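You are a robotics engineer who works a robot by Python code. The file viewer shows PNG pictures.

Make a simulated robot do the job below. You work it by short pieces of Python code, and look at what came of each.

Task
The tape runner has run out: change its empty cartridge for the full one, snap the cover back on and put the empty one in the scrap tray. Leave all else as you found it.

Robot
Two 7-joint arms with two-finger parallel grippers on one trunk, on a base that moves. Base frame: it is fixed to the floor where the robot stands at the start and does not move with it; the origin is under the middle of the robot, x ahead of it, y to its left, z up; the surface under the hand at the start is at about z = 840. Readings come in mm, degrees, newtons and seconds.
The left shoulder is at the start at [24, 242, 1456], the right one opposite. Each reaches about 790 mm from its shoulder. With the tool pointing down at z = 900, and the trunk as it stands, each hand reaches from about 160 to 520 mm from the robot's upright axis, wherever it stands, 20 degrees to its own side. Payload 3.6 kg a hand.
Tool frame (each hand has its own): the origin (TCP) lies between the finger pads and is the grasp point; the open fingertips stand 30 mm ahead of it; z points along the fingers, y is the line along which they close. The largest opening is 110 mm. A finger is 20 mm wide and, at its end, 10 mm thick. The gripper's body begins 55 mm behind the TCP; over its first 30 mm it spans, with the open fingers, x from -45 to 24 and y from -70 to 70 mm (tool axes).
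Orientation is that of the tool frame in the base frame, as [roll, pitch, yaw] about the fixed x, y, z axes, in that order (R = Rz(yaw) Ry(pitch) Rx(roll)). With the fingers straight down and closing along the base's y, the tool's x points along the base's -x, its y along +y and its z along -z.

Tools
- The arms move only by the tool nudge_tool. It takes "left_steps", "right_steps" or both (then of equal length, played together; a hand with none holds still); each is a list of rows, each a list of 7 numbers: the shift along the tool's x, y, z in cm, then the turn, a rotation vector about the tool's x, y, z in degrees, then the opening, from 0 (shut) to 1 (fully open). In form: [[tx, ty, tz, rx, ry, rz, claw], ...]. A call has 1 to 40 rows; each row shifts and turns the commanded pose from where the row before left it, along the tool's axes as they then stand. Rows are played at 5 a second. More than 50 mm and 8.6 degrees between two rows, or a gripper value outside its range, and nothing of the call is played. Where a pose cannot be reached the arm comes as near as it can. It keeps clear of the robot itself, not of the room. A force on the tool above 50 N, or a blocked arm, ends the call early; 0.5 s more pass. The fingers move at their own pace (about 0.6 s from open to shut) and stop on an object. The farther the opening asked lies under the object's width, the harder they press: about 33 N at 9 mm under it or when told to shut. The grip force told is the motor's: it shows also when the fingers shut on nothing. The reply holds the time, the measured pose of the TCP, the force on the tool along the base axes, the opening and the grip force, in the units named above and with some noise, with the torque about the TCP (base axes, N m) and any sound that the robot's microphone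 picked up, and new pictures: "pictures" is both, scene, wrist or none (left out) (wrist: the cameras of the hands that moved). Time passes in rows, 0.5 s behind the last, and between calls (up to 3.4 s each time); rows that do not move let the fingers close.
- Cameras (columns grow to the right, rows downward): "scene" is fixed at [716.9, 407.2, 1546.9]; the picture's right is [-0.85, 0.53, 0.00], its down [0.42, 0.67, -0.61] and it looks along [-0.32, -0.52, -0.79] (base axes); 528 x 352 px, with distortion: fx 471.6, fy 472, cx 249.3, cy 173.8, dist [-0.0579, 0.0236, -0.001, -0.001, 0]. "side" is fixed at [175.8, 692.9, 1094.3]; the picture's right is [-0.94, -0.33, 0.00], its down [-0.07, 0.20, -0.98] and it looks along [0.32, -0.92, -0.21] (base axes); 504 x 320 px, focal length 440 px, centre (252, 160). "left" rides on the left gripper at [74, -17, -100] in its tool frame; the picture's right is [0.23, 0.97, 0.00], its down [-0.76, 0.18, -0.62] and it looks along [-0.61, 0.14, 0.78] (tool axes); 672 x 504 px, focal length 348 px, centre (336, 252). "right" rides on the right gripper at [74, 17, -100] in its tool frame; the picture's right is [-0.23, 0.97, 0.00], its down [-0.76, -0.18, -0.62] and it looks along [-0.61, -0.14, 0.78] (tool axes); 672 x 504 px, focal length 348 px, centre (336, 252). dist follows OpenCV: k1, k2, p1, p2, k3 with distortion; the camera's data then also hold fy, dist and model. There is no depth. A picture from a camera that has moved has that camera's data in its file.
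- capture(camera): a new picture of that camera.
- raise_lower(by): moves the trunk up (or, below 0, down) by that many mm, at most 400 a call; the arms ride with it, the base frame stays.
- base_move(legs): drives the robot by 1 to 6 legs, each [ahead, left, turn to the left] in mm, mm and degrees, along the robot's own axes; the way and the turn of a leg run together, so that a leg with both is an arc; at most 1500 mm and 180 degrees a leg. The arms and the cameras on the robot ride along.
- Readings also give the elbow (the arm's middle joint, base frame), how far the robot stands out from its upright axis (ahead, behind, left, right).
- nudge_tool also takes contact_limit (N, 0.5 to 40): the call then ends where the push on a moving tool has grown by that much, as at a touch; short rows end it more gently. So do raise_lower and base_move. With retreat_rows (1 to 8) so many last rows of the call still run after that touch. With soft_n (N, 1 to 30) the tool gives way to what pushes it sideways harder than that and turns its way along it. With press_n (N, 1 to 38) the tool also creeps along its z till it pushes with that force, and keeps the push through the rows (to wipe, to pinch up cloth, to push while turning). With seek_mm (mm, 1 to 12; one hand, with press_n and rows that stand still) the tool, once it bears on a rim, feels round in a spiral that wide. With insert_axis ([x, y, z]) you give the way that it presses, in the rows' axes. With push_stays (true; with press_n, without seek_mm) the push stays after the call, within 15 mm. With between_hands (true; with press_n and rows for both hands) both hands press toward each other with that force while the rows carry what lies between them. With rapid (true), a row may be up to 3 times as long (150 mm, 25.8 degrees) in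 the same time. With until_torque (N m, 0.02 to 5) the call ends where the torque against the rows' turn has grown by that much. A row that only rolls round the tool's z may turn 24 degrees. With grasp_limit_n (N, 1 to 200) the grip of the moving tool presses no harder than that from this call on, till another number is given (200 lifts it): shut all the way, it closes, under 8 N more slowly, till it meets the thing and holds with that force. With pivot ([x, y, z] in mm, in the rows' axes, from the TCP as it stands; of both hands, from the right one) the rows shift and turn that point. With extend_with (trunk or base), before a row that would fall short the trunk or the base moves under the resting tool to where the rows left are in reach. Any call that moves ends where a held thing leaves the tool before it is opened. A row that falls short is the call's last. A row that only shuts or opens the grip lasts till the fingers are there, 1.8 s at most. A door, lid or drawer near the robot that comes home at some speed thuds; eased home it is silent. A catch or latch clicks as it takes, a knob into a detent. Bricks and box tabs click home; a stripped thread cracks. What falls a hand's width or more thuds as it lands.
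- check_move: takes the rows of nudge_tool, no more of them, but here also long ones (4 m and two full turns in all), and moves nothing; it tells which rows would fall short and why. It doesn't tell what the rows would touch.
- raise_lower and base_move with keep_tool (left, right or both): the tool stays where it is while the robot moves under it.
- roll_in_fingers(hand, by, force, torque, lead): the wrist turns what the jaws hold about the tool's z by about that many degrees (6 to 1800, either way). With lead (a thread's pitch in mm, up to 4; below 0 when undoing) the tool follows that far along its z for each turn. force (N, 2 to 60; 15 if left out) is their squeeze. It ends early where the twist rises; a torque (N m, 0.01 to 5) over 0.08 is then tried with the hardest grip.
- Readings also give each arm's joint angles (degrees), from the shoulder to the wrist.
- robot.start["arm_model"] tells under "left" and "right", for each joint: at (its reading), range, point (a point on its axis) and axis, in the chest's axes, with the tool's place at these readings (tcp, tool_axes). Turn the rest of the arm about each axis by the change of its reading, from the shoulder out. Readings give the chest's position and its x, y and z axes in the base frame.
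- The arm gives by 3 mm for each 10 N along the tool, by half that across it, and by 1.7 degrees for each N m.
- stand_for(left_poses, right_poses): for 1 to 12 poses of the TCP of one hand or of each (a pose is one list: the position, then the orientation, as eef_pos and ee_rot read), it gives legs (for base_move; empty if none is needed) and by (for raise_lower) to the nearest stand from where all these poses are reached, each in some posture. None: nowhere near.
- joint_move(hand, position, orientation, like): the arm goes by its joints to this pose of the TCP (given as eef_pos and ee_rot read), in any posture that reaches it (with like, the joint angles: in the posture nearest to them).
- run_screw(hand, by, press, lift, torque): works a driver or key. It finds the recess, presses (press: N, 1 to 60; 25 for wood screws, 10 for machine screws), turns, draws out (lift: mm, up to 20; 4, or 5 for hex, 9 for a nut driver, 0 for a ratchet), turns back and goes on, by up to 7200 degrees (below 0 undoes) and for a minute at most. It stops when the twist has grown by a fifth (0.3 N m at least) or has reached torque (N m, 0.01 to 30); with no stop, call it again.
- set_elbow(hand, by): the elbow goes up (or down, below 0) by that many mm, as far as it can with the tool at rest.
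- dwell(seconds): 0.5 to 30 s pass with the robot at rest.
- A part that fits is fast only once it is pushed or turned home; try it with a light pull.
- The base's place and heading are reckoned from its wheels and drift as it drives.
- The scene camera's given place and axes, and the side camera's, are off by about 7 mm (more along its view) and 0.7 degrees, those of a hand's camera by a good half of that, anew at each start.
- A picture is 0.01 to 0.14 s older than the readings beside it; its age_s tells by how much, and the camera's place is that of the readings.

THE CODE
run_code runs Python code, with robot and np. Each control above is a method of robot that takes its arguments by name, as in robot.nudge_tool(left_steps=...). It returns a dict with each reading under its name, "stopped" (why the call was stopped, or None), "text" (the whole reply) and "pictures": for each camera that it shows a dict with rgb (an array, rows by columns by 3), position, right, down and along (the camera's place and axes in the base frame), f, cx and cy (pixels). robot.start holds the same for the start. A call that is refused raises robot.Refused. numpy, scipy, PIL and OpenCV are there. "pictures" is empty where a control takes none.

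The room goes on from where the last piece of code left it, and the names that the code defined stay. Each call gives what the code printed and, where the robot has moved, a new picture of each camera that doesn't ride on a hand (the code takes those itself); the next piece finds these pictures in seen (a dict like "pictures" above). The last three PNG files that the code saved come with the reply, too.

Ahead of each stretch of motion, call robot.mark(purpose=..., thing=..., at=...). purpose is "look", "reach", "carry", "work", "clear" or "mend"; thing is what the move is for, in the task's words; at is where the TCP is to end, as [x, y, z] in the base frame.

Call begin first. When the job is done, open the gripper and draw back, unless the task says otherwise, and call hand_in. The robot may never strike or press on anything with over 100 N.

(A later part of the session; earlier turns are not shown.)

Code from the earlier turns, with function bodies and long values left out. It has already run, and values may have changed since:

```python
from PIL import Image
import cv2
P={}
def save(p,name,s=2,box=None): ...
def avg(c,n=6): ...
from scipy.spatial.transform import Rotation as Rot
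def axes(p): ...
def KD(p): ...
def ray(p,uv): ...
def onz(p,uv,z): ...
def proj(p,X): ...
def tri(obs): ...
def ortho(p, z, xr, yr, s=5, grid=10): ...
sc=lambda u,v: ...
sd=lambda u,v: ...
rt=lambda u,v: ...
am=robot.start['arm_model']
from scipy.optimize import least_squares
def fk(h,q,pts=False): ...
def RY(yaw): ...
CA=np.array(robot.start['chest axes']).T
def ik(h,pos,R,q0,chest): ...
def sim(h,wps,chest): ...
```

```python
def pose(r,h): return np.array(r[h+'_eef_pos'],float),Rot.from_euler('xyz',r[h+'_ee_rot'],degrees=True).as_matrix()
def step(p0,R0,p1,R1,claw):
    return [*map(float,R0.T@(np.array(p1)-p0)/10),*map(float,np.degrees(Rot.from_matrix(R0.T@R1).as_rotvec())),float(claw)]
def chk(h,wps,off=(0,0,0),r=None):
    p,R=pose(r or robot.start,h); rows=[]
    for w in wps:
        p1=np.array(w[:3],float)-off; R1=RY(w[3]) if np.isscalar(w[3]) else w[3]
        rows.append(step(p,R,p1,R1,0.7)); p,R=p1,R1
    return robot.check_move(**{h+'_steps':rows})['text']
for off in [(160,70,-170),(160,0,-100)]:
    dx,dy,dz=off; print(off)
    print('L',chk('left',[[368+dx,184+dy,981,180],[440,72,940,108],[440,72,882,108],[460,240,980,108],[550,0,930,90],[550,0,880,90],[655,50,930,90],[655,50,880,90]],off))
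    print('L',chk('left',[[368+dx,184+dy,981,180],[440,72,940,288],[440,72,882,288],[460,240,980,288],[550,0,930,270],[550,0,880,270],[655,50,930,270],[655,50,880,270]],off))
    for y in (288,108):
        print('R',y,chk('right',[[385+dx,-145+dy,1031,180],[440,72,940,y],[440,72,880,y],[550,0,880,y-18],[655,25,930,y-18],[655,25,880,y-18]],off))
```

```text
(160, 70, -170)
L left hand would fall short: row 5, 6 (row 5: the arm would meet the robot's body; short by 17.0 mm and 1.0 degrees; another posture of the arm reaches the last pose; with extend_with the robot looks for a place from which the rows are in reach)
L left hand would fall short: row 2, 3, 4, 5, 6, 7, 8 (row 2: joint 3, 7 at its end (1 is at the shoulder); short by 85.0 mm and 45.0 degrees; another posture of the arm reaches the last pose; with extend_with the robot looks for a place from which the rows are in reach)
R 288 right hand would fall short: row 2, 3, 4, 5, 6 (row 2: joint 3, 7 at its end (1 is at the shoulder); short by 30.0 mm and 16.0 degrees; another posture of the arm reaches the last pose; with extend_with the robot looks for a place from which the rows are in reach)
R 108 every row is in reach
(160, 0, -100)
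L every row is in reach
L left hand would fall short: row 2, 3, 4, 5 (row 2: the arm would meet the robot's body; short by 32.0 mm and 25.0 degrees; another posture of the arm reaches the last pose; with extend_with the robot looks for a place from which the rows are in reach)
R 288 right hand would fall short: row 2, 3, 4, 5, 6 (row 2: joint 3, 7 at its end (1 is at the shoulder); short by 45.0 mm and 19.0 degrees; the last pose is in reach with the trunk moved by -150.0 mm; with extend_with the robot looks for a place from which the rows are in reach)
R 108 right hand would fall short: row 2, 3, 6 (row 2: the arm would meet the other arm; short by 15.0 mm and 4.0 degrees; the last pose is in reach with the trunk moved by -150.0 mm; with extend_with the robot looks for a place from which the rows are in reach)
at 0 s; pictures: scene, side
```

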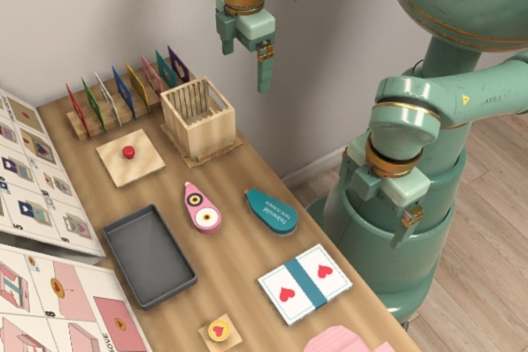

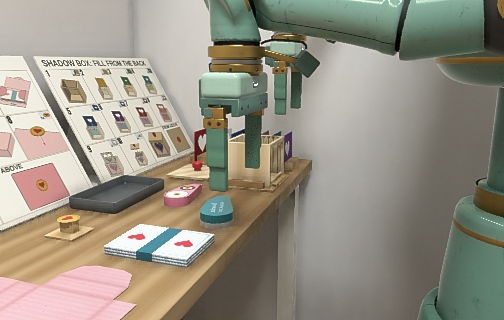

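```python
def show(r,hs=('left','right')):
    print('stopped:',r['stopped'],'t',r.get('t'))
    for h in hs:
        print(h,{k[len(h)+1:]:r[k] for k in r if k.startswith(h+'_')})
    std=('stopped','text','t','pictures','trunk travel left (down, up)','stands out','chest axes')
    print({k:r[k] for k in r if not k.startswith(('left_','right_')) and k not in std})
robot.mark(purpose='reach',thing='tape runner',at=[528,254,981])
r=robot.base_move(legs=[[160,70,0]]); show(r)
if not r['stopped']:
    r=robot.raise_lower(by=-170,keep_tool='both'); show(r)
P1={c:avg(c,3) for c in ['left','right']}
save(P1['left'],'a.png',2);save(P1['right'],'b.png',2)
```

```text
stopped: None t 2.4
left {'eef_pos': [527.1, 256.2, 981.6], 'ee_rot': [-180.0, 0.0, -179.6], 'force': [-0.8, -0.5, 0.1], 'ft_torque': [0.01, -0.03, -0.07], 'opening': 110.1, 'finger_force': 0.0, 'joint angles': [5.8, -3.5, -6.7, 94.7, 40.8, -124.8, 50.2], 'elbow': [242.4, 293.2, 1151.7]}
right {'eef_pos': [546.5, -75.4, 1032.2], 'ee_rot': [-179.9, -0.1, -179.6], 'force': [0.2, -0.7, 0.1], 'ft_torque': [-0.01, 0.03, 0.0], 'opening': 109.6, 'finger_force': 0.2, 'joint angles': [70.0, 32.3, -106.7, 97.5, -134.8, 77.9, -129.3], 'elbow': [444.3, -312.6, 1351.3]}
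{'robot x, y, heading': [163.8, 67.0, 0.5], 'chest position': [164.4, 67.6, 1455.9]}
stopped: None t 3.3
left {'eef_pos': [527.6, 256.5, 981.6], 'ee_rot': [-180.0, 0.0, -179.6], 'force': [-0.7, 0.6, -0.4], 'ft_torque': [-0.01, 0.01, 0.02], 'opening': 110.1, 'finger_force': 0.1, 'joint angles': [5.8, -4.7, -5.7, 96.8, 41.5, -128.0, 50.9], 'elbow': [240.2, 282.7, 1136.4]}
right {'eef_pos': [546.7, -75.2, 1032.7], 'ee_rot': [-180.0, 0.0, -179.8], 'force': [-0.7, 0.0, 0.0], 'ft_torque': [-0.02, 0.0, 0.01], 'opening': 109.6, 'finger_force': 0.1, 'joint angles': [71.3, 33.0, -106.6, 99.1, -134.5, 79.0, -129.2], 'elbow': [446.0, -316.7, 1342.3]}
{'left hand out of reach, approached as far as the arm can': 'row 1', 'robot x, y, heading': [163.6, 66.9, 0.5], 'chest position': [167.2, 68.5, 1444.3]}
at 3 s; pictures: scene, side, a.png, b.png
```

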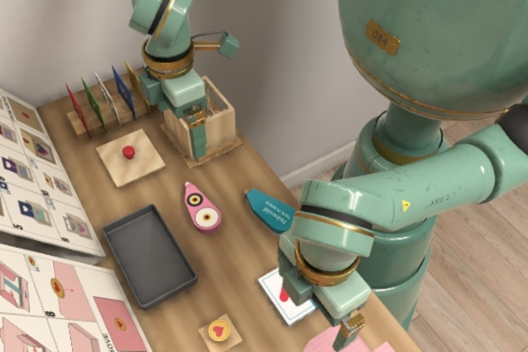

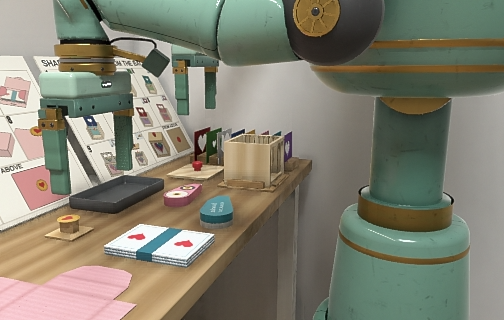

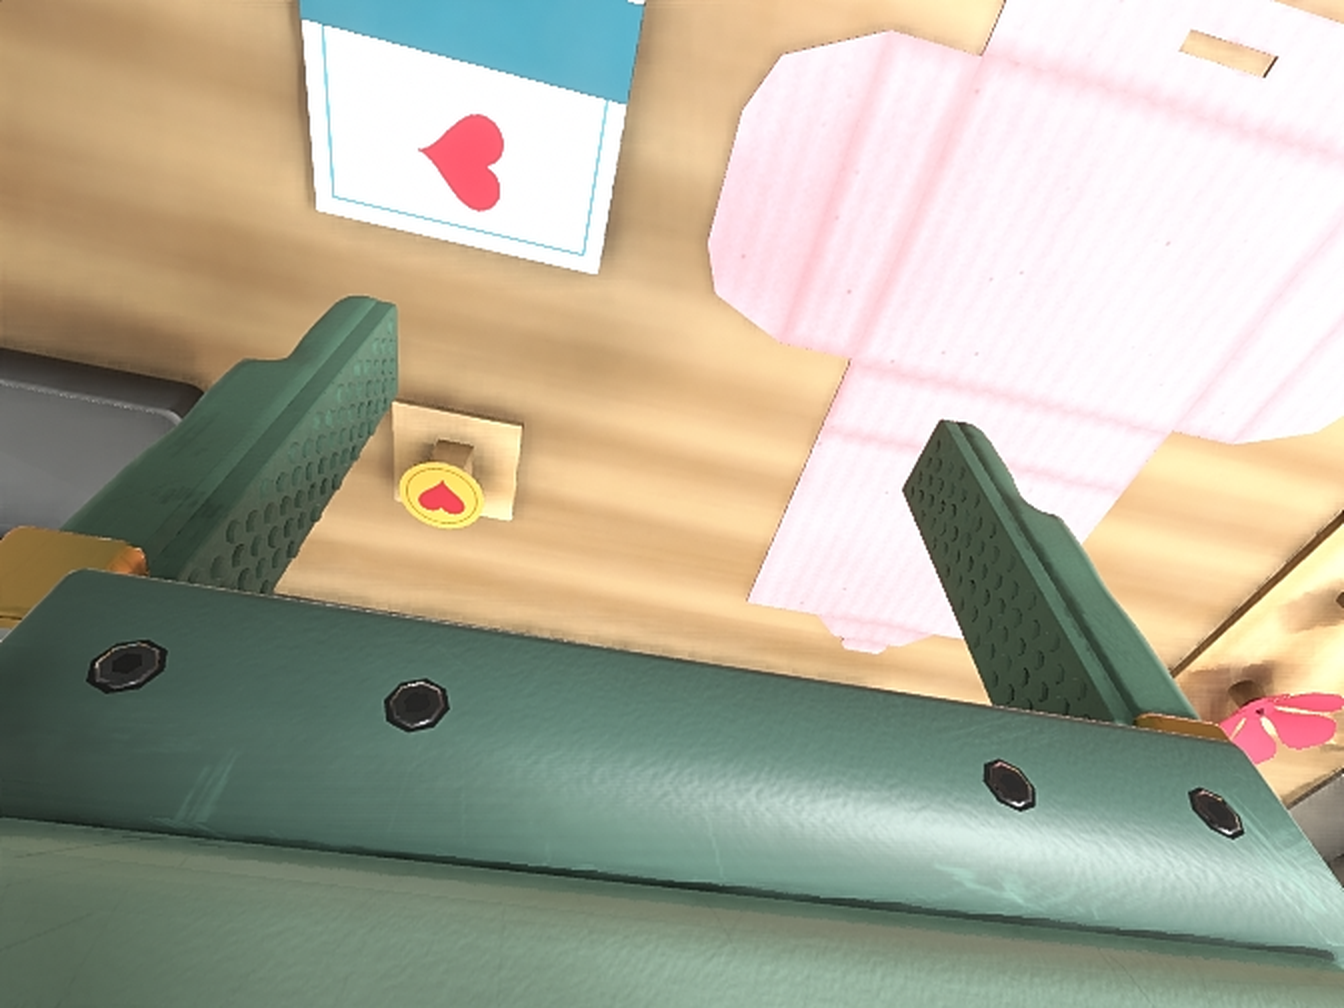

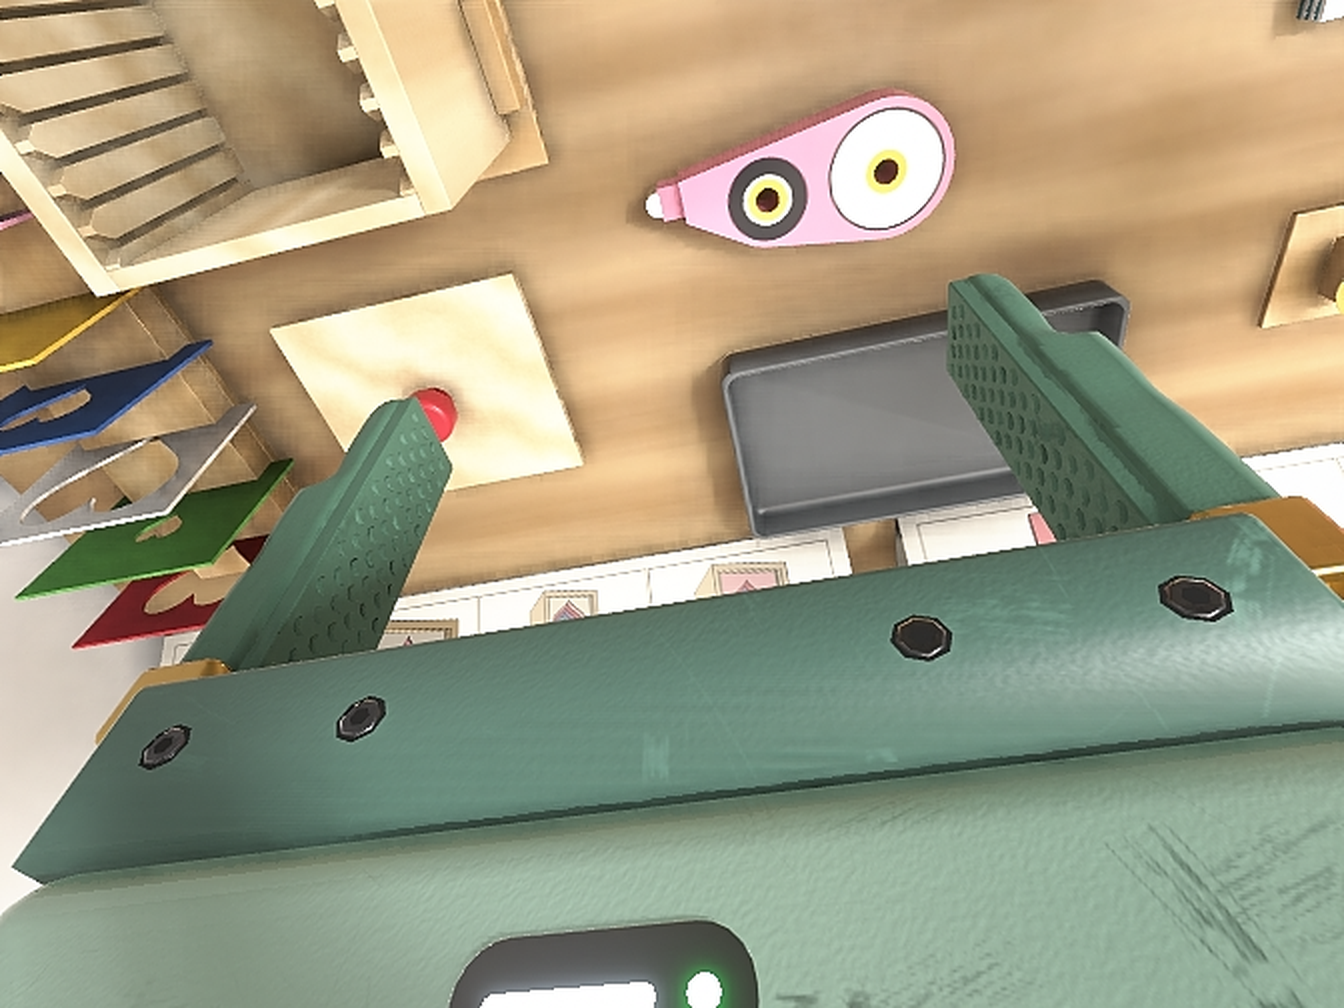

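```python
print(r['text'])
last=r
for dz in (0,-60,-100,-150):
    off=(0,0,dz); print(off)
    print('L',chk('left',[[440,85,940,108],[440,72,882,108],[440,72,930,108],[480,290,950,108]],off,last))
    print('R',chk('right',[[440,72,940,108],[440,72,880,108],[550,0,930,90],[550,0,880,90],[650,15,930,90],[650,15,880,90]],off,last))
```

```text
t: 3.3
left_eef_pos: [527.6, 256.5, 981.6]
left_ee_rot: [-180.0, 0.0, -179.6]
left_force: [-0.7, 0.6, -0.4]
left_ft_torque: [-0.01, 0.01, 0.02]
left_opening: 110.1
left_finger_force: 0.1
left_joint angles: [5.8, -4.7, -5.7, 96.8, 41.5, -128.0, 50.9]
left_elbow: [240.2, 282.7, 1136.4]
left hand out of reach, approached as far as the arm can: row 1
right_eef_pos: [546.7, -75.2, 1032.7]
right_ee_rot: [-180.0, 0.0, -179.8]
right_force: [-0.7, 0.0, 0.0]
right_ft_torque: [-0.02, 0.0, 0.01]
right_opening: 109.6
right_finger_force: 0.1
right_joint angles: [71.3, 33.0, -106.6, 99.1, -134.5, 79.0, -129.2]
right_elbow: [446.0, -316.7, 1342.3]
trunk travel left (down, up): [-559.0, 204.0]
robot x, y, heading: [163.6, 66.9, 0.5]
stands out: [444.0, 323.0, 299.0, 459.0]
chest position: [167.2, 68.5, 1444.3]
chest axes: [[0.9999, 0.0065, -0.0134], [-0.0065, 1.0, 0.0], [0.0134, 0.0, 0.9999]]
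(0, 0, 0)
L every row is in reach
R right hand would fall short: row 6 (row 6: the arm is stretched; short by 31.0 mm and 0.0 degrees; the last pose is in reach with the trunk moved by -150.0 mm; with extend_with the robot looks for a place from which the rows are in reach)
(0, 0, -60)
L every row is in reach
R every row is in reach
(0, 0, -100)
L every row is in reach
R every row is in reach
(0, 0, -150)
L every row is in reach
R every row is in reach
at 3 s; pictures: scene, side
```

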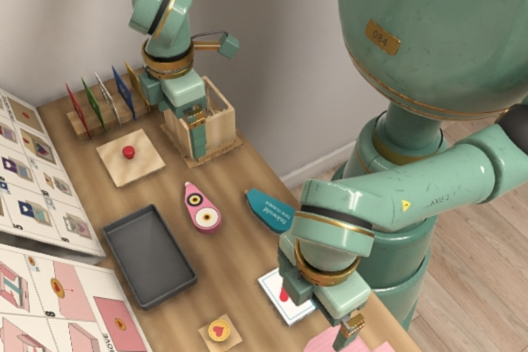

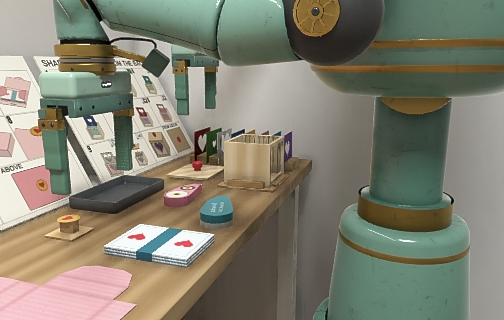

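```python
def tag(p,r,h):
    p['tcp'],p['R']=pose(r,h); p['open']=r[h+'_opening']; p['h']=h; return p
for h in ['left','right']:
    tag(P[h],robot.start,h); tag(P1[h],last,h)
def overlay(p,polys,box,s,cols=None):
    im=np.array(Image.fromarray(p['rgb']).crop(box).resize((int((box[2]-box[0])*s),int((box[3]-box[1])*s)),Image.BICUBIC))
    for i,pl in enumerate(polys):
        uv=(proj(p,np.array(pl))-box[:2])*s
        cv2.polylines(im,[np.round(uv*16).astype(np.int32)],False,(cols[i] if cols else (255,0,0)),1,cv2.LINE_AA,4)
    return im
def fingers(p):
    return [p['tcp']+np.array([[10,y,-30],[10,y,30],[-10,y,30],[-10,y,-30]])@p['R'].T for y in (-p['open']/2,p['open']/2)]
a=np.hstack([overlay(P1['left'],fingers(P1['left']),(60,135,220,315),5),overlay(P1['left'],fingers(P1['left']),(440,195,600,375),5)])
b=np.hstack([overlay(P1['right'],fingers(P1['right']),(80,180,240,360),5),overlay(P1['right'],fingers(P1['right']),(460,120,620,300),5)])
save(a,'a.png',1);save(b,'b.png',1)
print(tri([(P1['right'],(767/2,199/2)),rt(333,990)]))
save(ortho(P1['right'],857.5,(510,600),(-100,45),10),'c.png',1)
print(robot.capture(camera='left').keys())
```

```text
(array([552.8, -40.8, 855.7]), [0.1, 0.1])
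dict_keys(['stopped', 'text', 'taken', 'pictures'])
at 3 s; pictures: a.png, b.png, c.png
```

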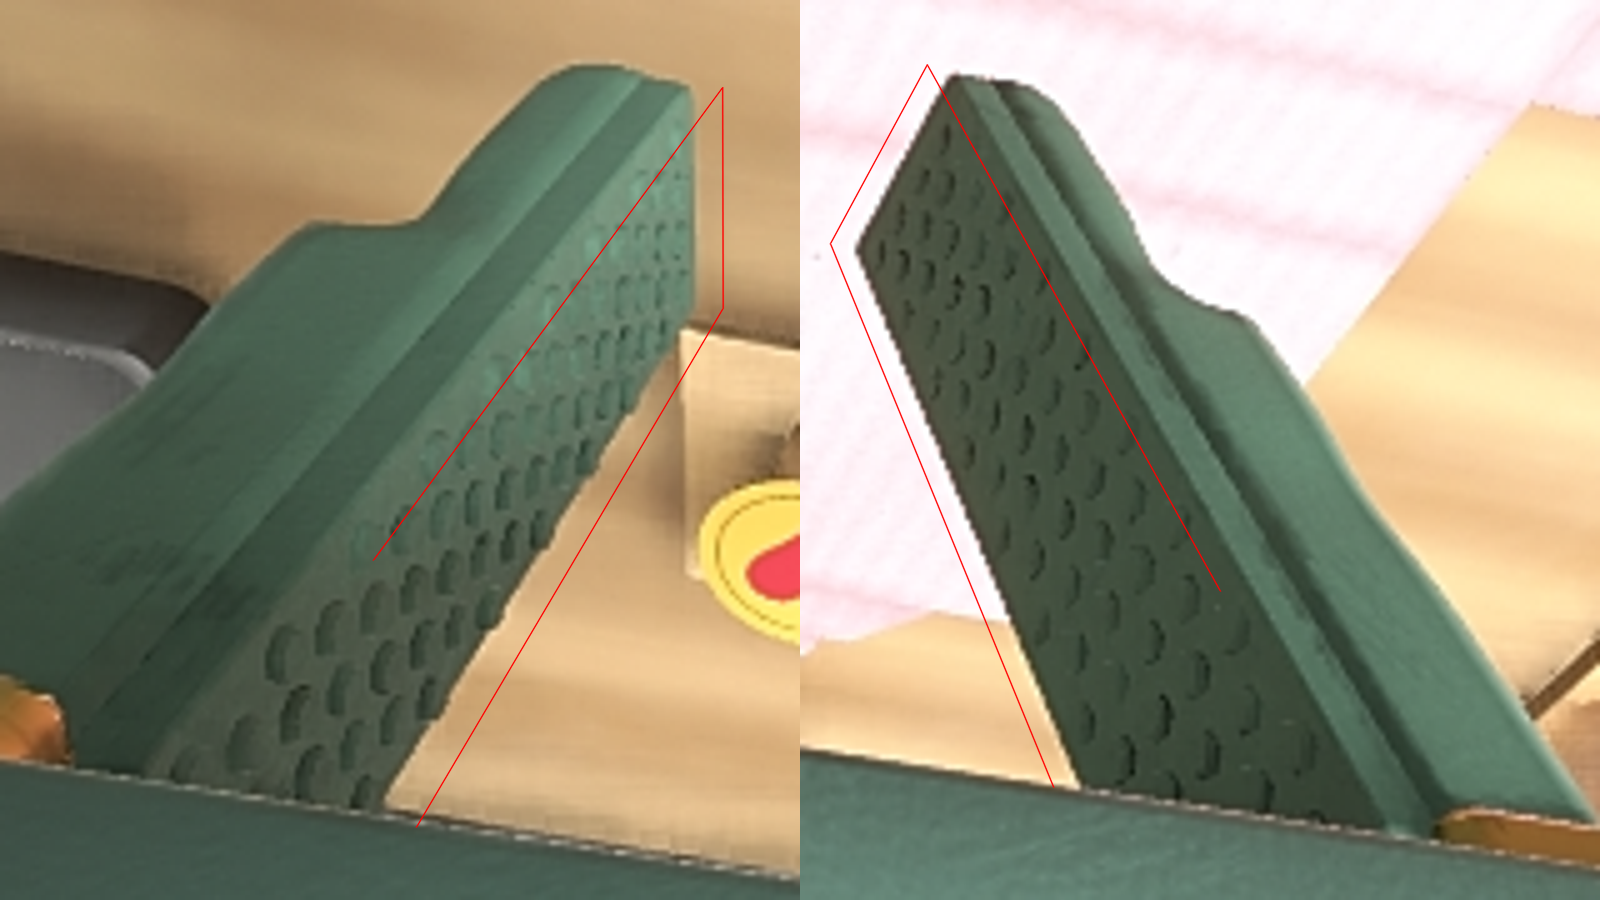

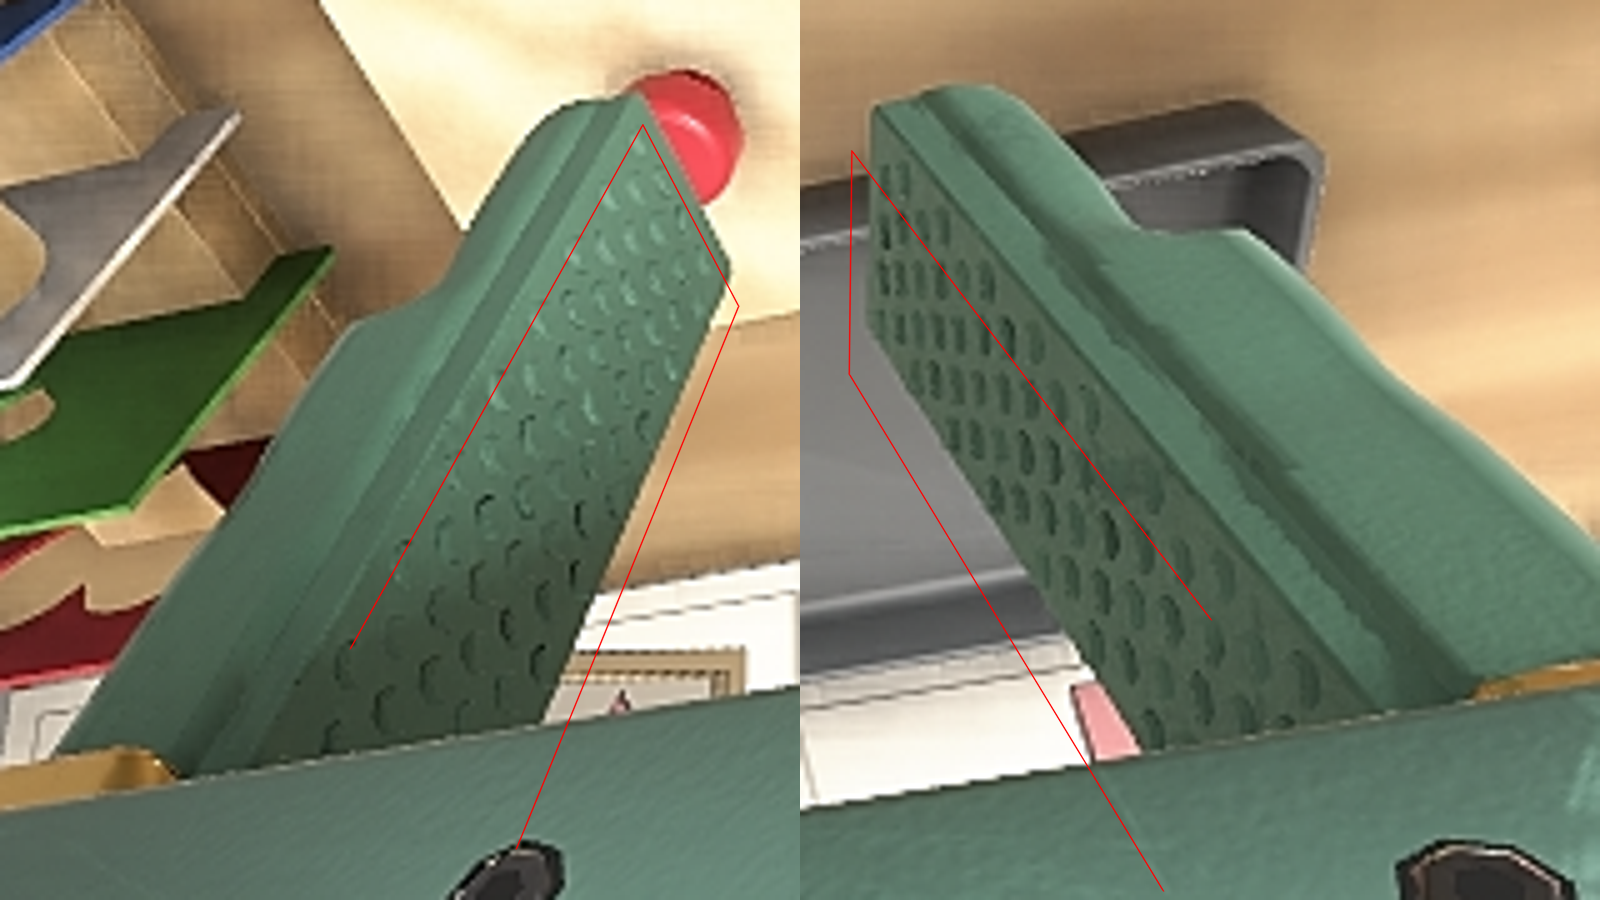

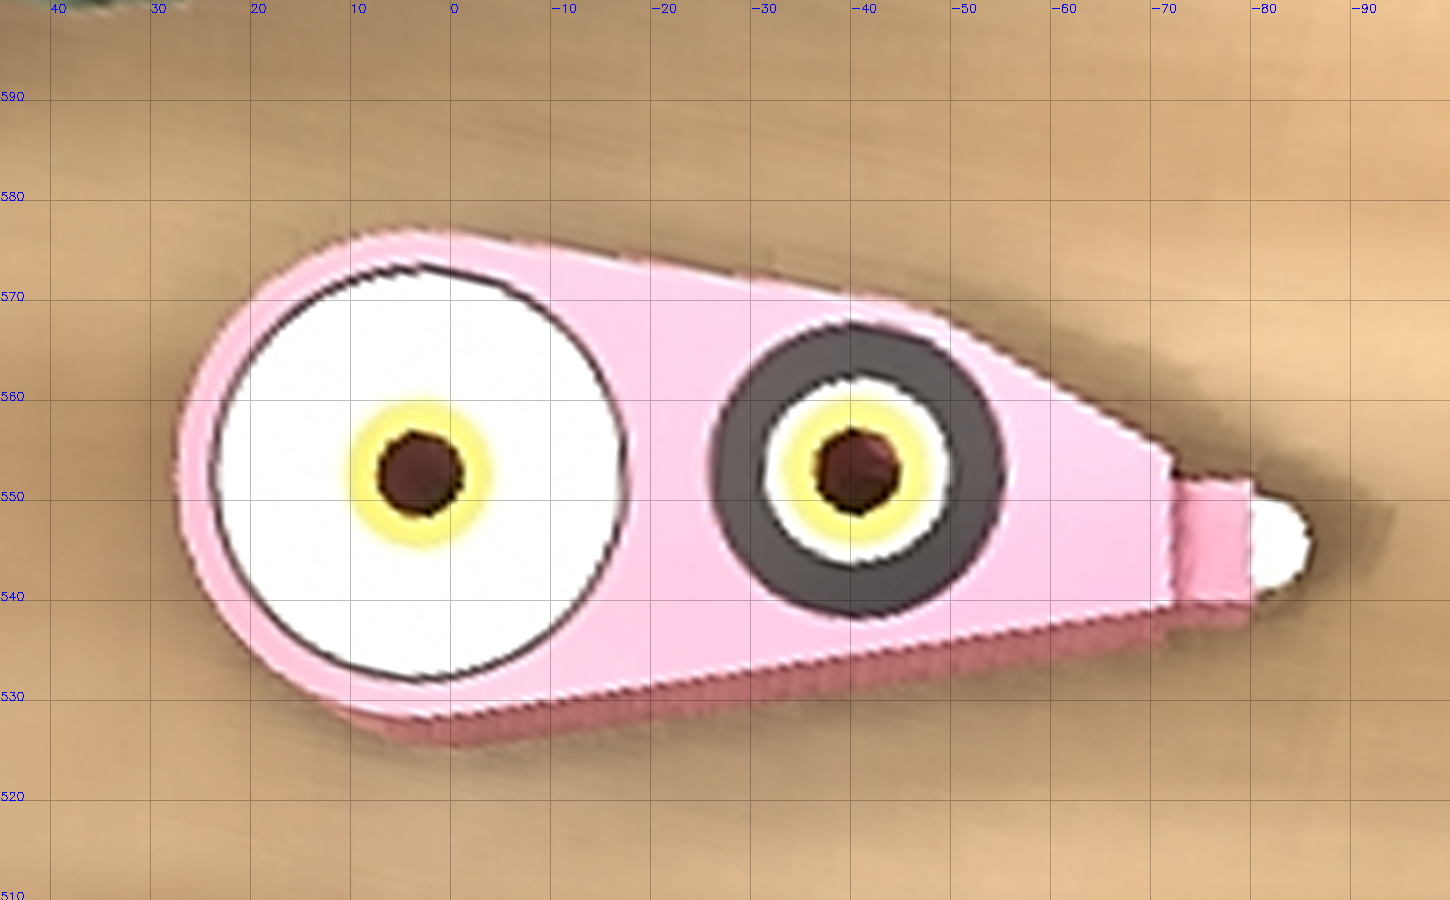

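```python
from scipy.interpolate import PchipInterpolator
from scipy.spatial.transform import Slerp
def path(p0,R0,c0,wps,v=32,w=7.0,nmin=3,n=None):
    """wps: (pos,R,claw); smooth eased path, peak v mm/row, w deg/row"""
    Ps=[np.array(p0,float)]+[np.array(x[0],float) for x in wps]
    Rs=[R0]+[RY(x[1]) if np.isscalar(x[1]) else x[1] for x in wps]
    Cs=[c0]+[x[2] for x in wps]
    d=[max(np.linalg.norm(b-a)/v,np.degrees(Rot.from_matrix(A.T@B).magnitude())/w,1e-3) for a,b,A,B in zip(Ps,Ps[1:],Rs,Rs[1:])]
    T=np.r_[0,np.cumsum(d)]
    fp=PchipInterpolator(T,np.array(Ps)); fr=Slerp(T,Rot.from_matrix(np.array(Rs)))
    n=n or max(nmin,int(np.ceil(T[-1]+2.2)))
    sp=np.minimum(1,np.minimum(np.arange(1,n+1),np.arange(n,0,-1))/3.0)
    ts=np.minimum(np.cumsum(sp)/sp.sum()*T[-1],T[-1])
    rows=[];p,R=Ps[0],R0
    for t in ts:
        p1=fp(t);R1=fr(t).as_matrix(); rows.append(step(p,R,p1,R1,np.interp(t,T,Cs))); p,R=p1,R1
    return rows
claw={'left':1.0,'right':1.0}
def go(h,wps,v=32,w=7.0,nmin=3,tail=0,check=True,**kw):
    global last
    p,R=pose(last,h)
    rows=path(p,R,claw[h],wps,v,w,nmin)+[[0,0,0,0,0,0,wps[-1][2]]]*tail
    if check:
        t=robot.check_move(**{h+'_steps':rows})['text']
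        if 'every row is in reach' not in t: print('NOT MOVED',t); return None
    last=robot.nudge_tool(**{h+'_steps':rows},**kw); claw[h]=wps[-1][2]
    show(last,(h,)); return last
def snap(h,n=4): return tag(avg(h,n),last,h)
robot.mark(purpose='reach',thing='cover',at=[432,100,935])
go('left',[([432,100,935],108,0.75)])
L2=snap('left'); save(L2,'a.png',2)
save(ortho(L2,862,(395,495),(-30,125),9),'b.png',1)
```

```text
stopped: None t 6.5
left {'eef_pos': [432.9, 97.9, 934.6], 'ee_rot': [179.9, -0.1, 107.9], 'force': [0.2, -0.1, 0.3], 'ft_torque': [-0.01, 0.03, 0.01], 'opening': 82.0, 'finger_force': 0.1, 'joint angles': [4.1, 1.7, -44.6, 92.6, 41.6, -115.1, 10.5], 'elbow': [224.1, 299.1, 1134.8]}
{"left joints allow a turn about the tool's z of": [210.0, -20.0], 'robot x, y, heading': [163.6, 66.9, 0.5], 'chest position': [167.3, 68.4, 1443.9]}
at 7 s; pictures: scene, side, a.png, b.png
```

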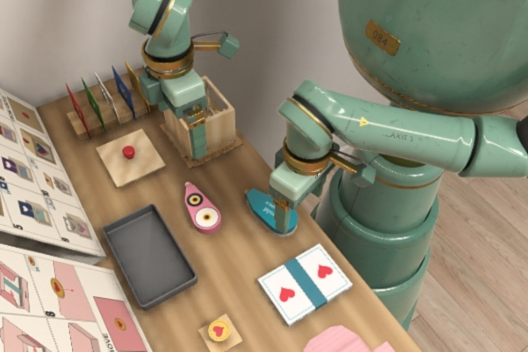

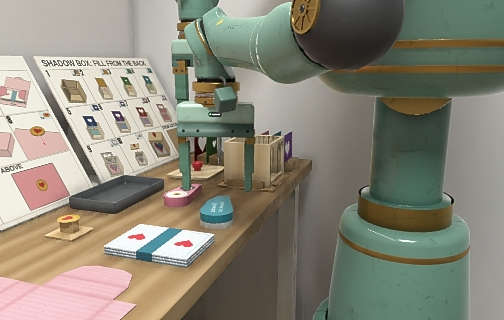

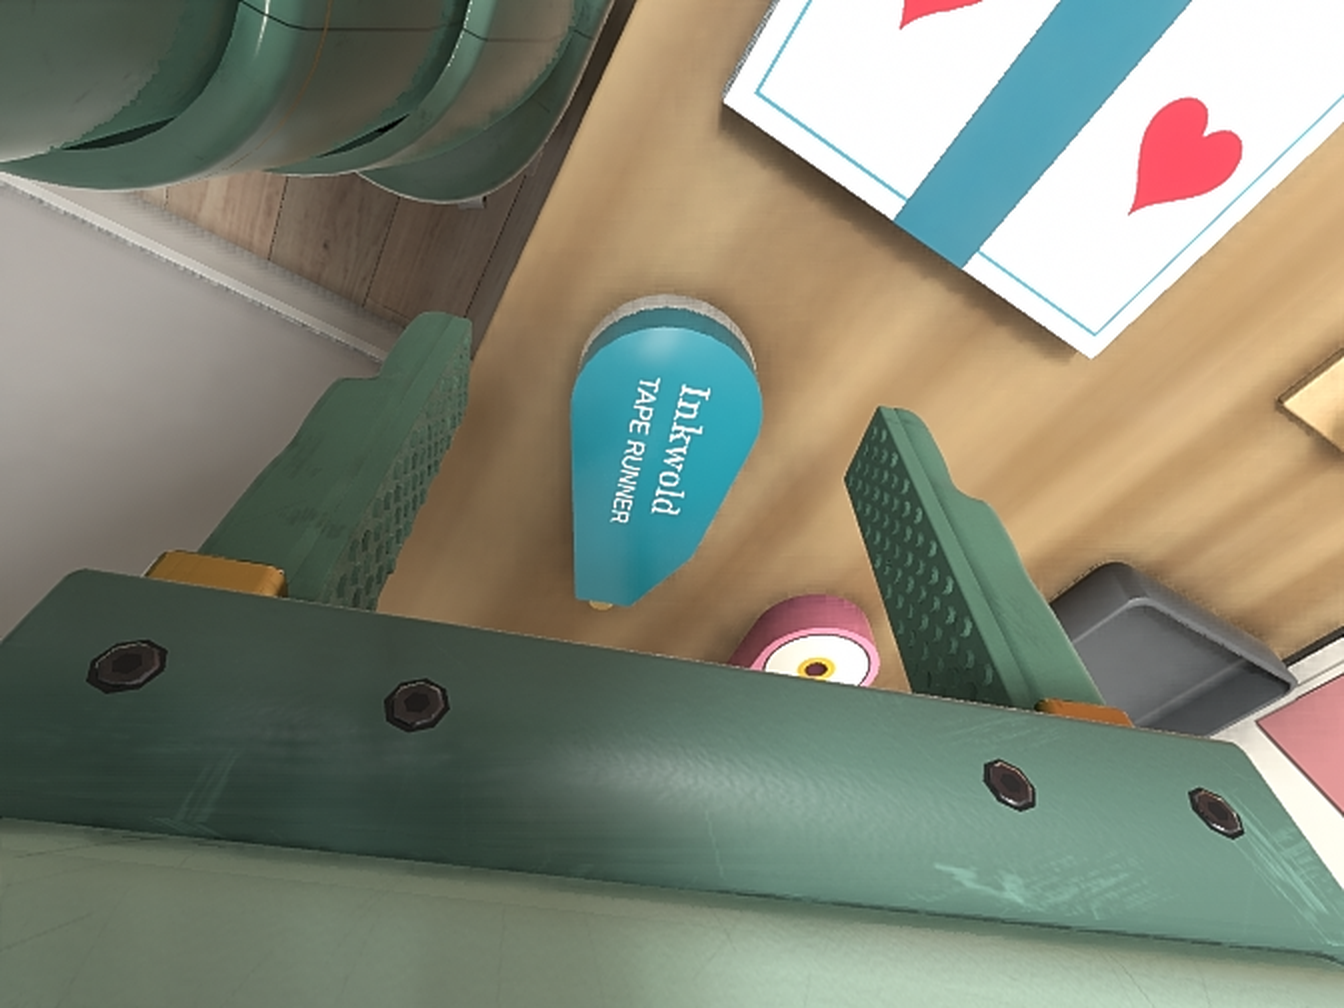

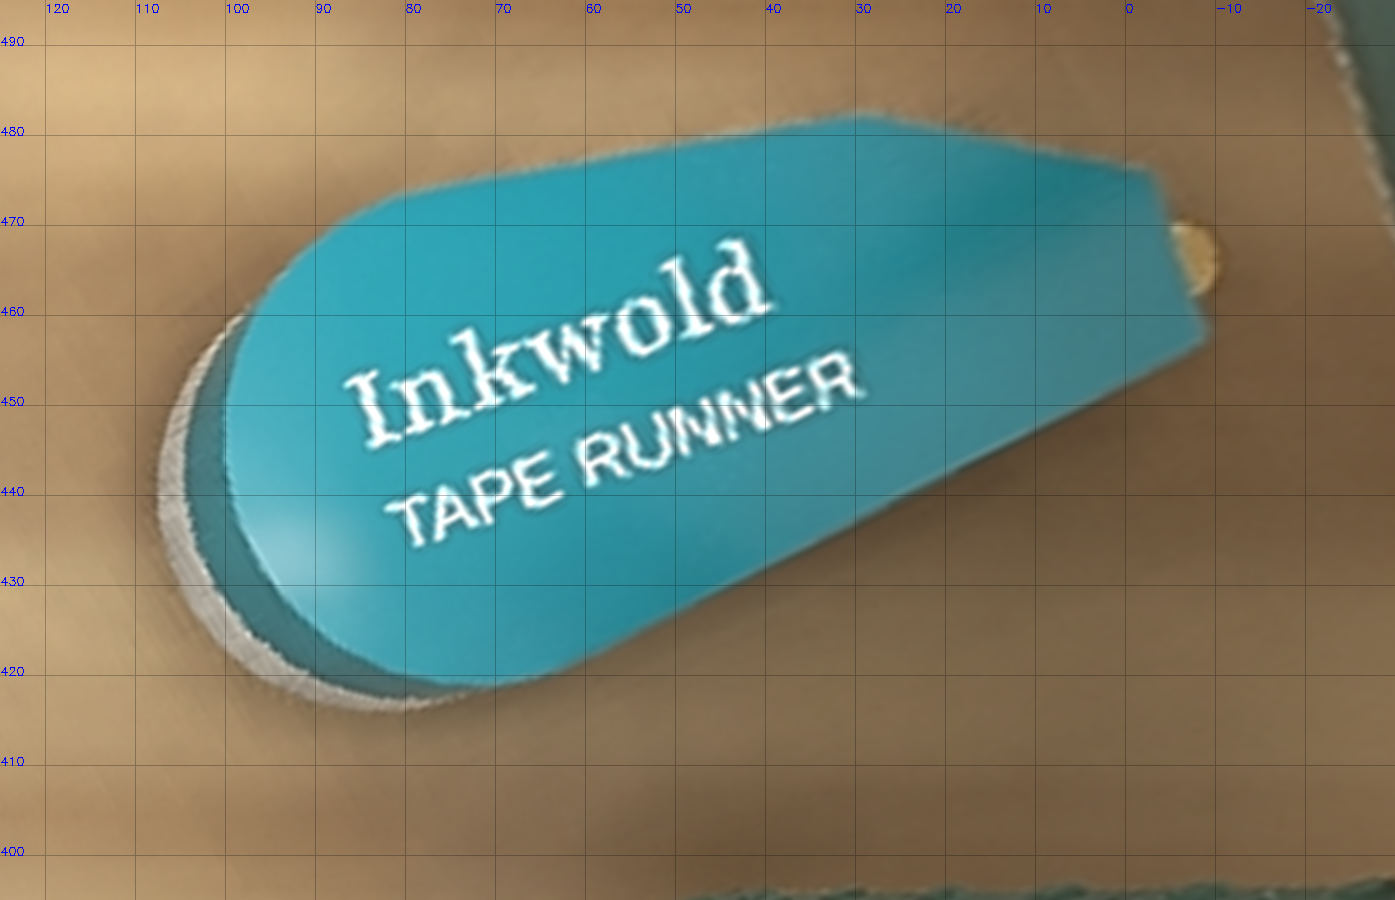

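```python
def crops(items,hw=12,s=12,ncol=5):
    T=[]
    for p,uv in items:
        u,v=int(round(uv[0])),int(round(uv[1]))
        im=np.array(Image.fromarray(p['rgb']).crop((u-hw,v-hw,u+hw,v+hw)).resize((2*hw*s,2*hw*s),Image.BICUBIC))
        c=(int((uv[0]-u+hw)*s),int((uv[1]-v+hw)*s)); cv2.drawMarker(im,c,(255,0,0),cv2.MARKER_CROSS,14,1)
        cv2.putText(im,'%.1f %.1f'%tuple(uv),(2,14),0,0.5,(0,0,255),1); T.append(im)
    while len(T)%ncol: T.append(np.zeros_like(T[0]))
    return np.vstack([np.hstack(T[i:i+ncol]) for i in range(0,len(T),ncol)])
L1=P1['left'];L0=P['left'];R0_=P['right'];R1_=P1['right']
items=[(L2,(236,160.5)),(L2,(234,204)),(L2,(439.5,202.5)),(L2,(422,240)),(L2,(408.3,335)),
(L1,(209,75)),(L2,(564.5,107.5)),(L0,(291,288)),(L1,(166.5,98)),(L2,(548,167)),
(L0,(259.5,298)),(L1,(196,200.5)),(L2,(640,200)),(L2,(379,47)),(L0,(273.5,189.5)),
(L2,(450,14.5)),(L0,(304.5,218.5)),(R1_,(443,85.7)),(R1_,(383.5,99.5)),(R1_,(647,106))]
save(crops(items),'a.png',1)
save(L2,'b.png',10,(270,135,400,225))
```

```text
at 7 s; pictures: a.png, b.png
```

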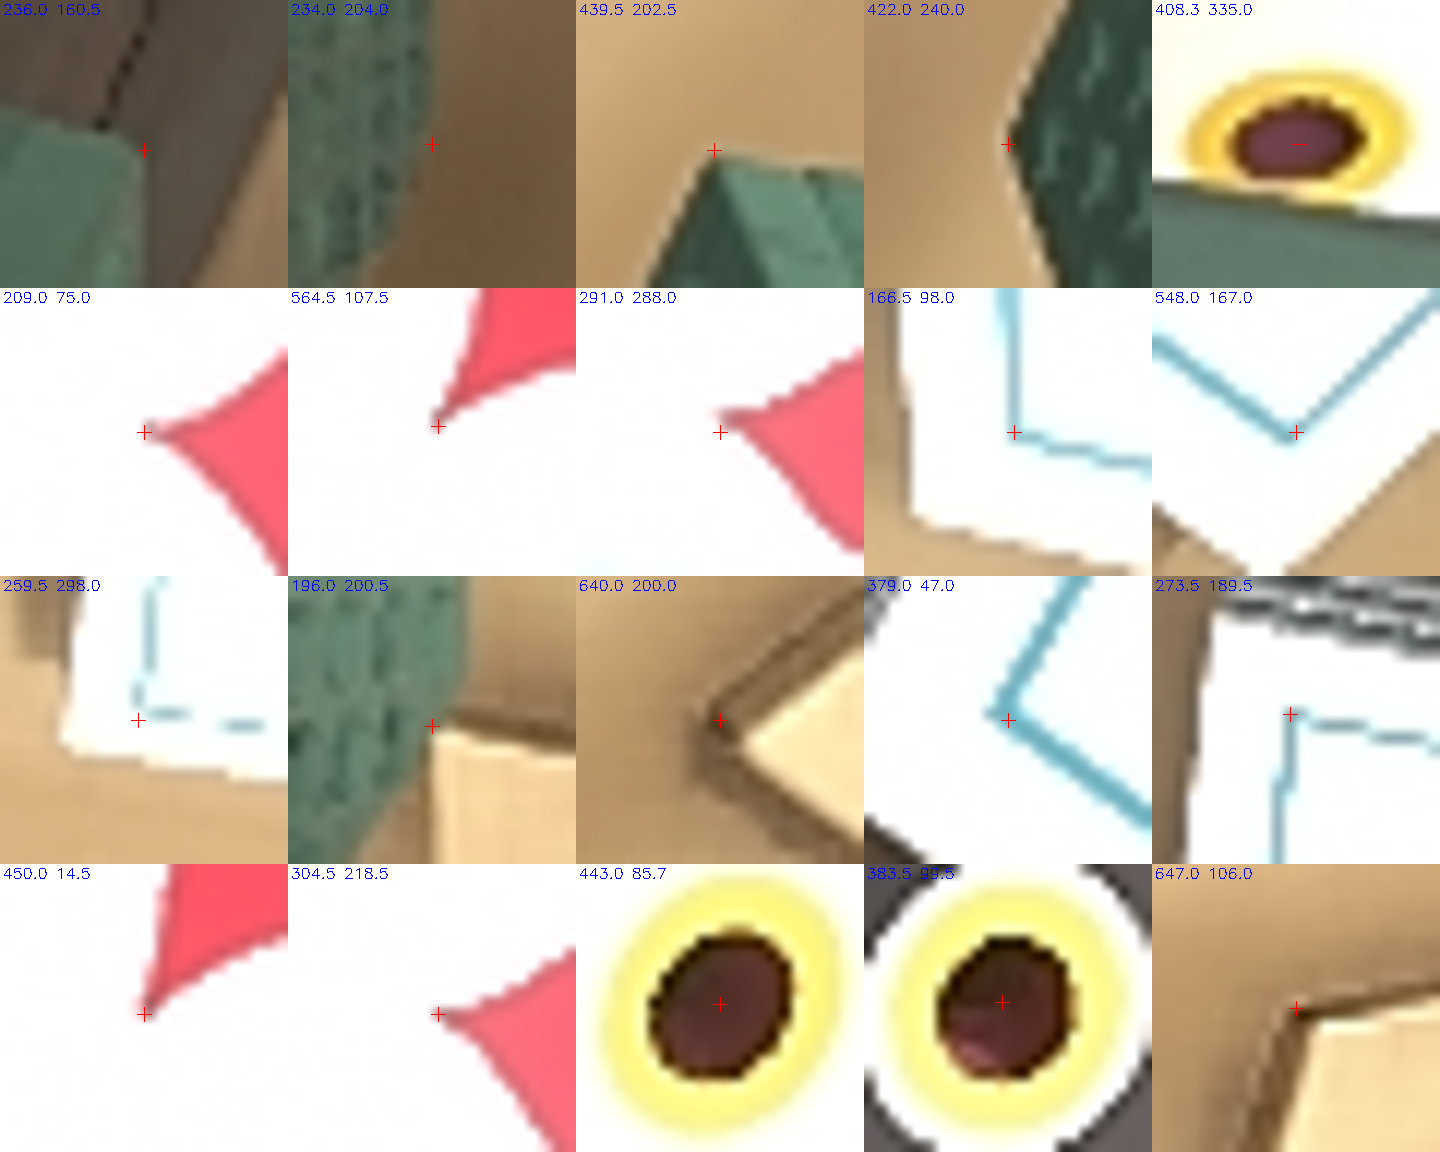

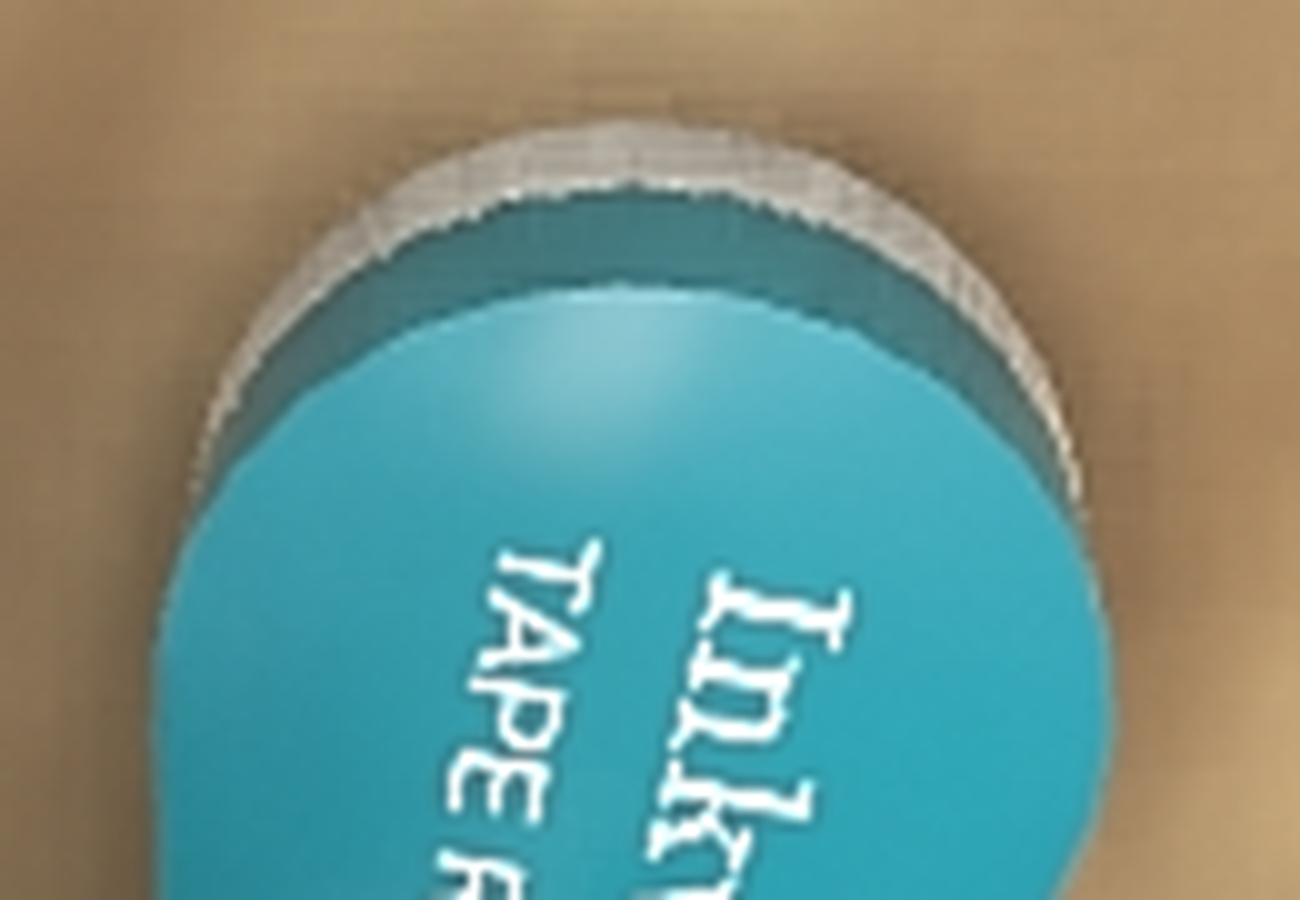

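```python
V={'L0':L0,'L1':L1,'L2':L2,'R0':R0_,'R1':R1_}
FO={'L1':[(198.6,152.6),(198.6,197.0),(470,209.6),(451,245)],
    'L2':[(236,160),(234,204),(439.3,203),(421.8,239.8)],
    'R1':[(80+637/5,180+94/5),(80+732/5,180+272/5),(460+73/5,120+105/5),(460+67/5,120+325/5)]}
OB={'heart1':{'L1':(209,75),'L2':(564.5,107.3),'L0':(290.6,286.6)},
    'line1':{'L1':(166.5,98.2),'L2':(547.3,167.5),'L0':(259.5,297)},
    'line2':{'L2':(378.1,46.2),'L0':(273.6,189.7)},
    'heart2':{'L2':(450,14.6),'L0':(304.3,218.6)},
    'seal':{'L1':(196.2,200.7),'L2':(641.3,202.1),'R1':(648,107)},
    'hubB':{'L2':(408.3,334.6),'R1':(443.1,85.8)},
    'hubS':{'R1':(383.8,100),'R0':(476.7,247.9)},
    'cov1':{'L2':(287.5,300),'L0':(42.3,191.3),'R0':(528.2,148)},
    'cov2':{'L2':(315,303.3),'L0':(57.5,214.3)},
    'box':{'R0':(392.5,291.5),'R1':(224.5,105)}}
def corr(p,c,odo=None,dv=None):
    q=dict(p); R=p['R']; A=axes(p)@Rot.from_rotvec(R@np.radians(c[3:6])).as_matrix().T
    pos=p['position']+R@c[:3]
    if odo is not None:
        Z=Rot.from_euler('z',odo[2],degrees=True).as_matrix(); pos=Z@pos+[odo[0],odo[1],0]; A=A@Z.T
    if dv is not None:
        pos=pos+dv[:3]; A=A@Rot.from_rotvec(np.radians(dv[3:])).as_matrix().T
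    q['position']=pos; q['right'],q['down'],q['along']=A; return q
def bundle():
    names=list(OB); vs=list(V)
    X0=np.array([tri([(V[k],uv) for k,uv in OB[n].items()])[0] for n in names])
    def un(x):
        cal={'left':x[:6],'right':x[6:12]}; odo=x[12:15]; fg=x[15:18]; dv=x[18:18+6*len(vs)].reshape(-1,6); X=x[18+6*len(vs):].reshape(-1,3)
        return cal,odo,fg,dv,X
    def f(x):
        cal,odo,fg,dv,X=un(x)
        res=[x[:12]/np.tile([2.5]*3+[.3]*3,2),odo/[4,4,.5],fg/[0.7,2,0.7],(dv/([.3]*3+[.05]*3)).ravel()]
        W={k:corr(V[k],cal[V[k]['h']],odo if k[1:]=='0' else None,dv[i]) for i,k in enumerate(vs)}
        for k,uv in FO.items():
            p=corr(V[k],cal[V[k]['h']]); o=p['open']/2+fg[1]; w=10+fg[0]; z=30+fg[2]
            res.append((proj(p,p['tcp']+np.array([[w,-o,z],[-w,-o,z],[w,o,z],[-w,o,z]])@p['R'].T)-uv).ravel()/1.0)
        for i,n in enumerate(names):
            for k,uv in OB[n].items(): res.append((proj(W[k],X[i])-uv)/0.5)
        return np.concatenate(res)
    s=least_squares(f,np.r_[np.zeros(18+6*len(vs)),X0.ravel()],loss='soft_l1',f_scale=2)
    cal,odo,fg,dv,X=un(s.x); sd_=un(np.sqrt(np.diag(np.linalg.inv(s.jac.T@s.jac))))
    print('cost',s.cost,'max',np.abs(s.fun).max())
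    for h in cal: print(h,cal[h].round(2),sd_[0][h].round(2))
    print('odo',odo.round(2),'fg',fg.round(2))
    for i,n in enumerate(names): print(n,X[i].round(1),sd_[4][i].round(1))
    return cal,dict(zip(names,X))
CAL,PT=bundle()
C=lambda p:corr(p,CAL[p['h']])
save(ortho(C(L2),PT['cov1'][2],(395,495),(-30,125),9),'b.png',1)
for k,p in V.items(): print(k,((p['position']-p['tcp'])@p['R']).round(2))
```

```text
cost 9.361363327156303 max 1.2726783329311235
left [-0.69  1.31  2.03  0.32  0.02  0.35] [0.77 0.55 1.05 0.15 0.18 0.14]
right [-1.5  -1.7  -3.18 -0.27 -0.11 -0.07] [0.77 0.69 1.19 0.21 0.22 0.16]
odo [-0.17 -0.25 -0.04] fg [-0.09  1.62  0.06]
heart1 [515.6 177.1 856.5] [0.9 0.4 1.9]
line1 [534.9 151.7 856.3] [1.  0.5 1.9]
line2 [422.5 151.9 855.6] [0.6 0.5 2.2]
heart2 [442.2 177.2 855.3] [0.8 0.4 2.4]
seal [610.5 165.4 847.2] [1.2 0.6 1.8]
hubB [554.8   2.9 860.3] [0.8 0.7 1.5]
hubS [555.5 -40.9 858.6] [1.2 0.7 2.5]
cov1 [454.4  -4.9 865.4] [0.6 0.8 1.4]
cov2 [ 4.736e+02 -5.000e-01  8.635e+02] [1.1 1.6 2.1]
box [ 516.1 -131.7  937.7] [0.8 0.7 1.9]
L0 [  73.93  -14.67 -101.4 ]
L1 [ 74.13 -17.68 -99.7 ]
L2 [  74.96  -17.6  -101.4 ]
R0 [  72.6   14.9 -100.5]
R1 [ 73.04  16.16 -99.7 ]
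at 7 s; pictures: b.png
```

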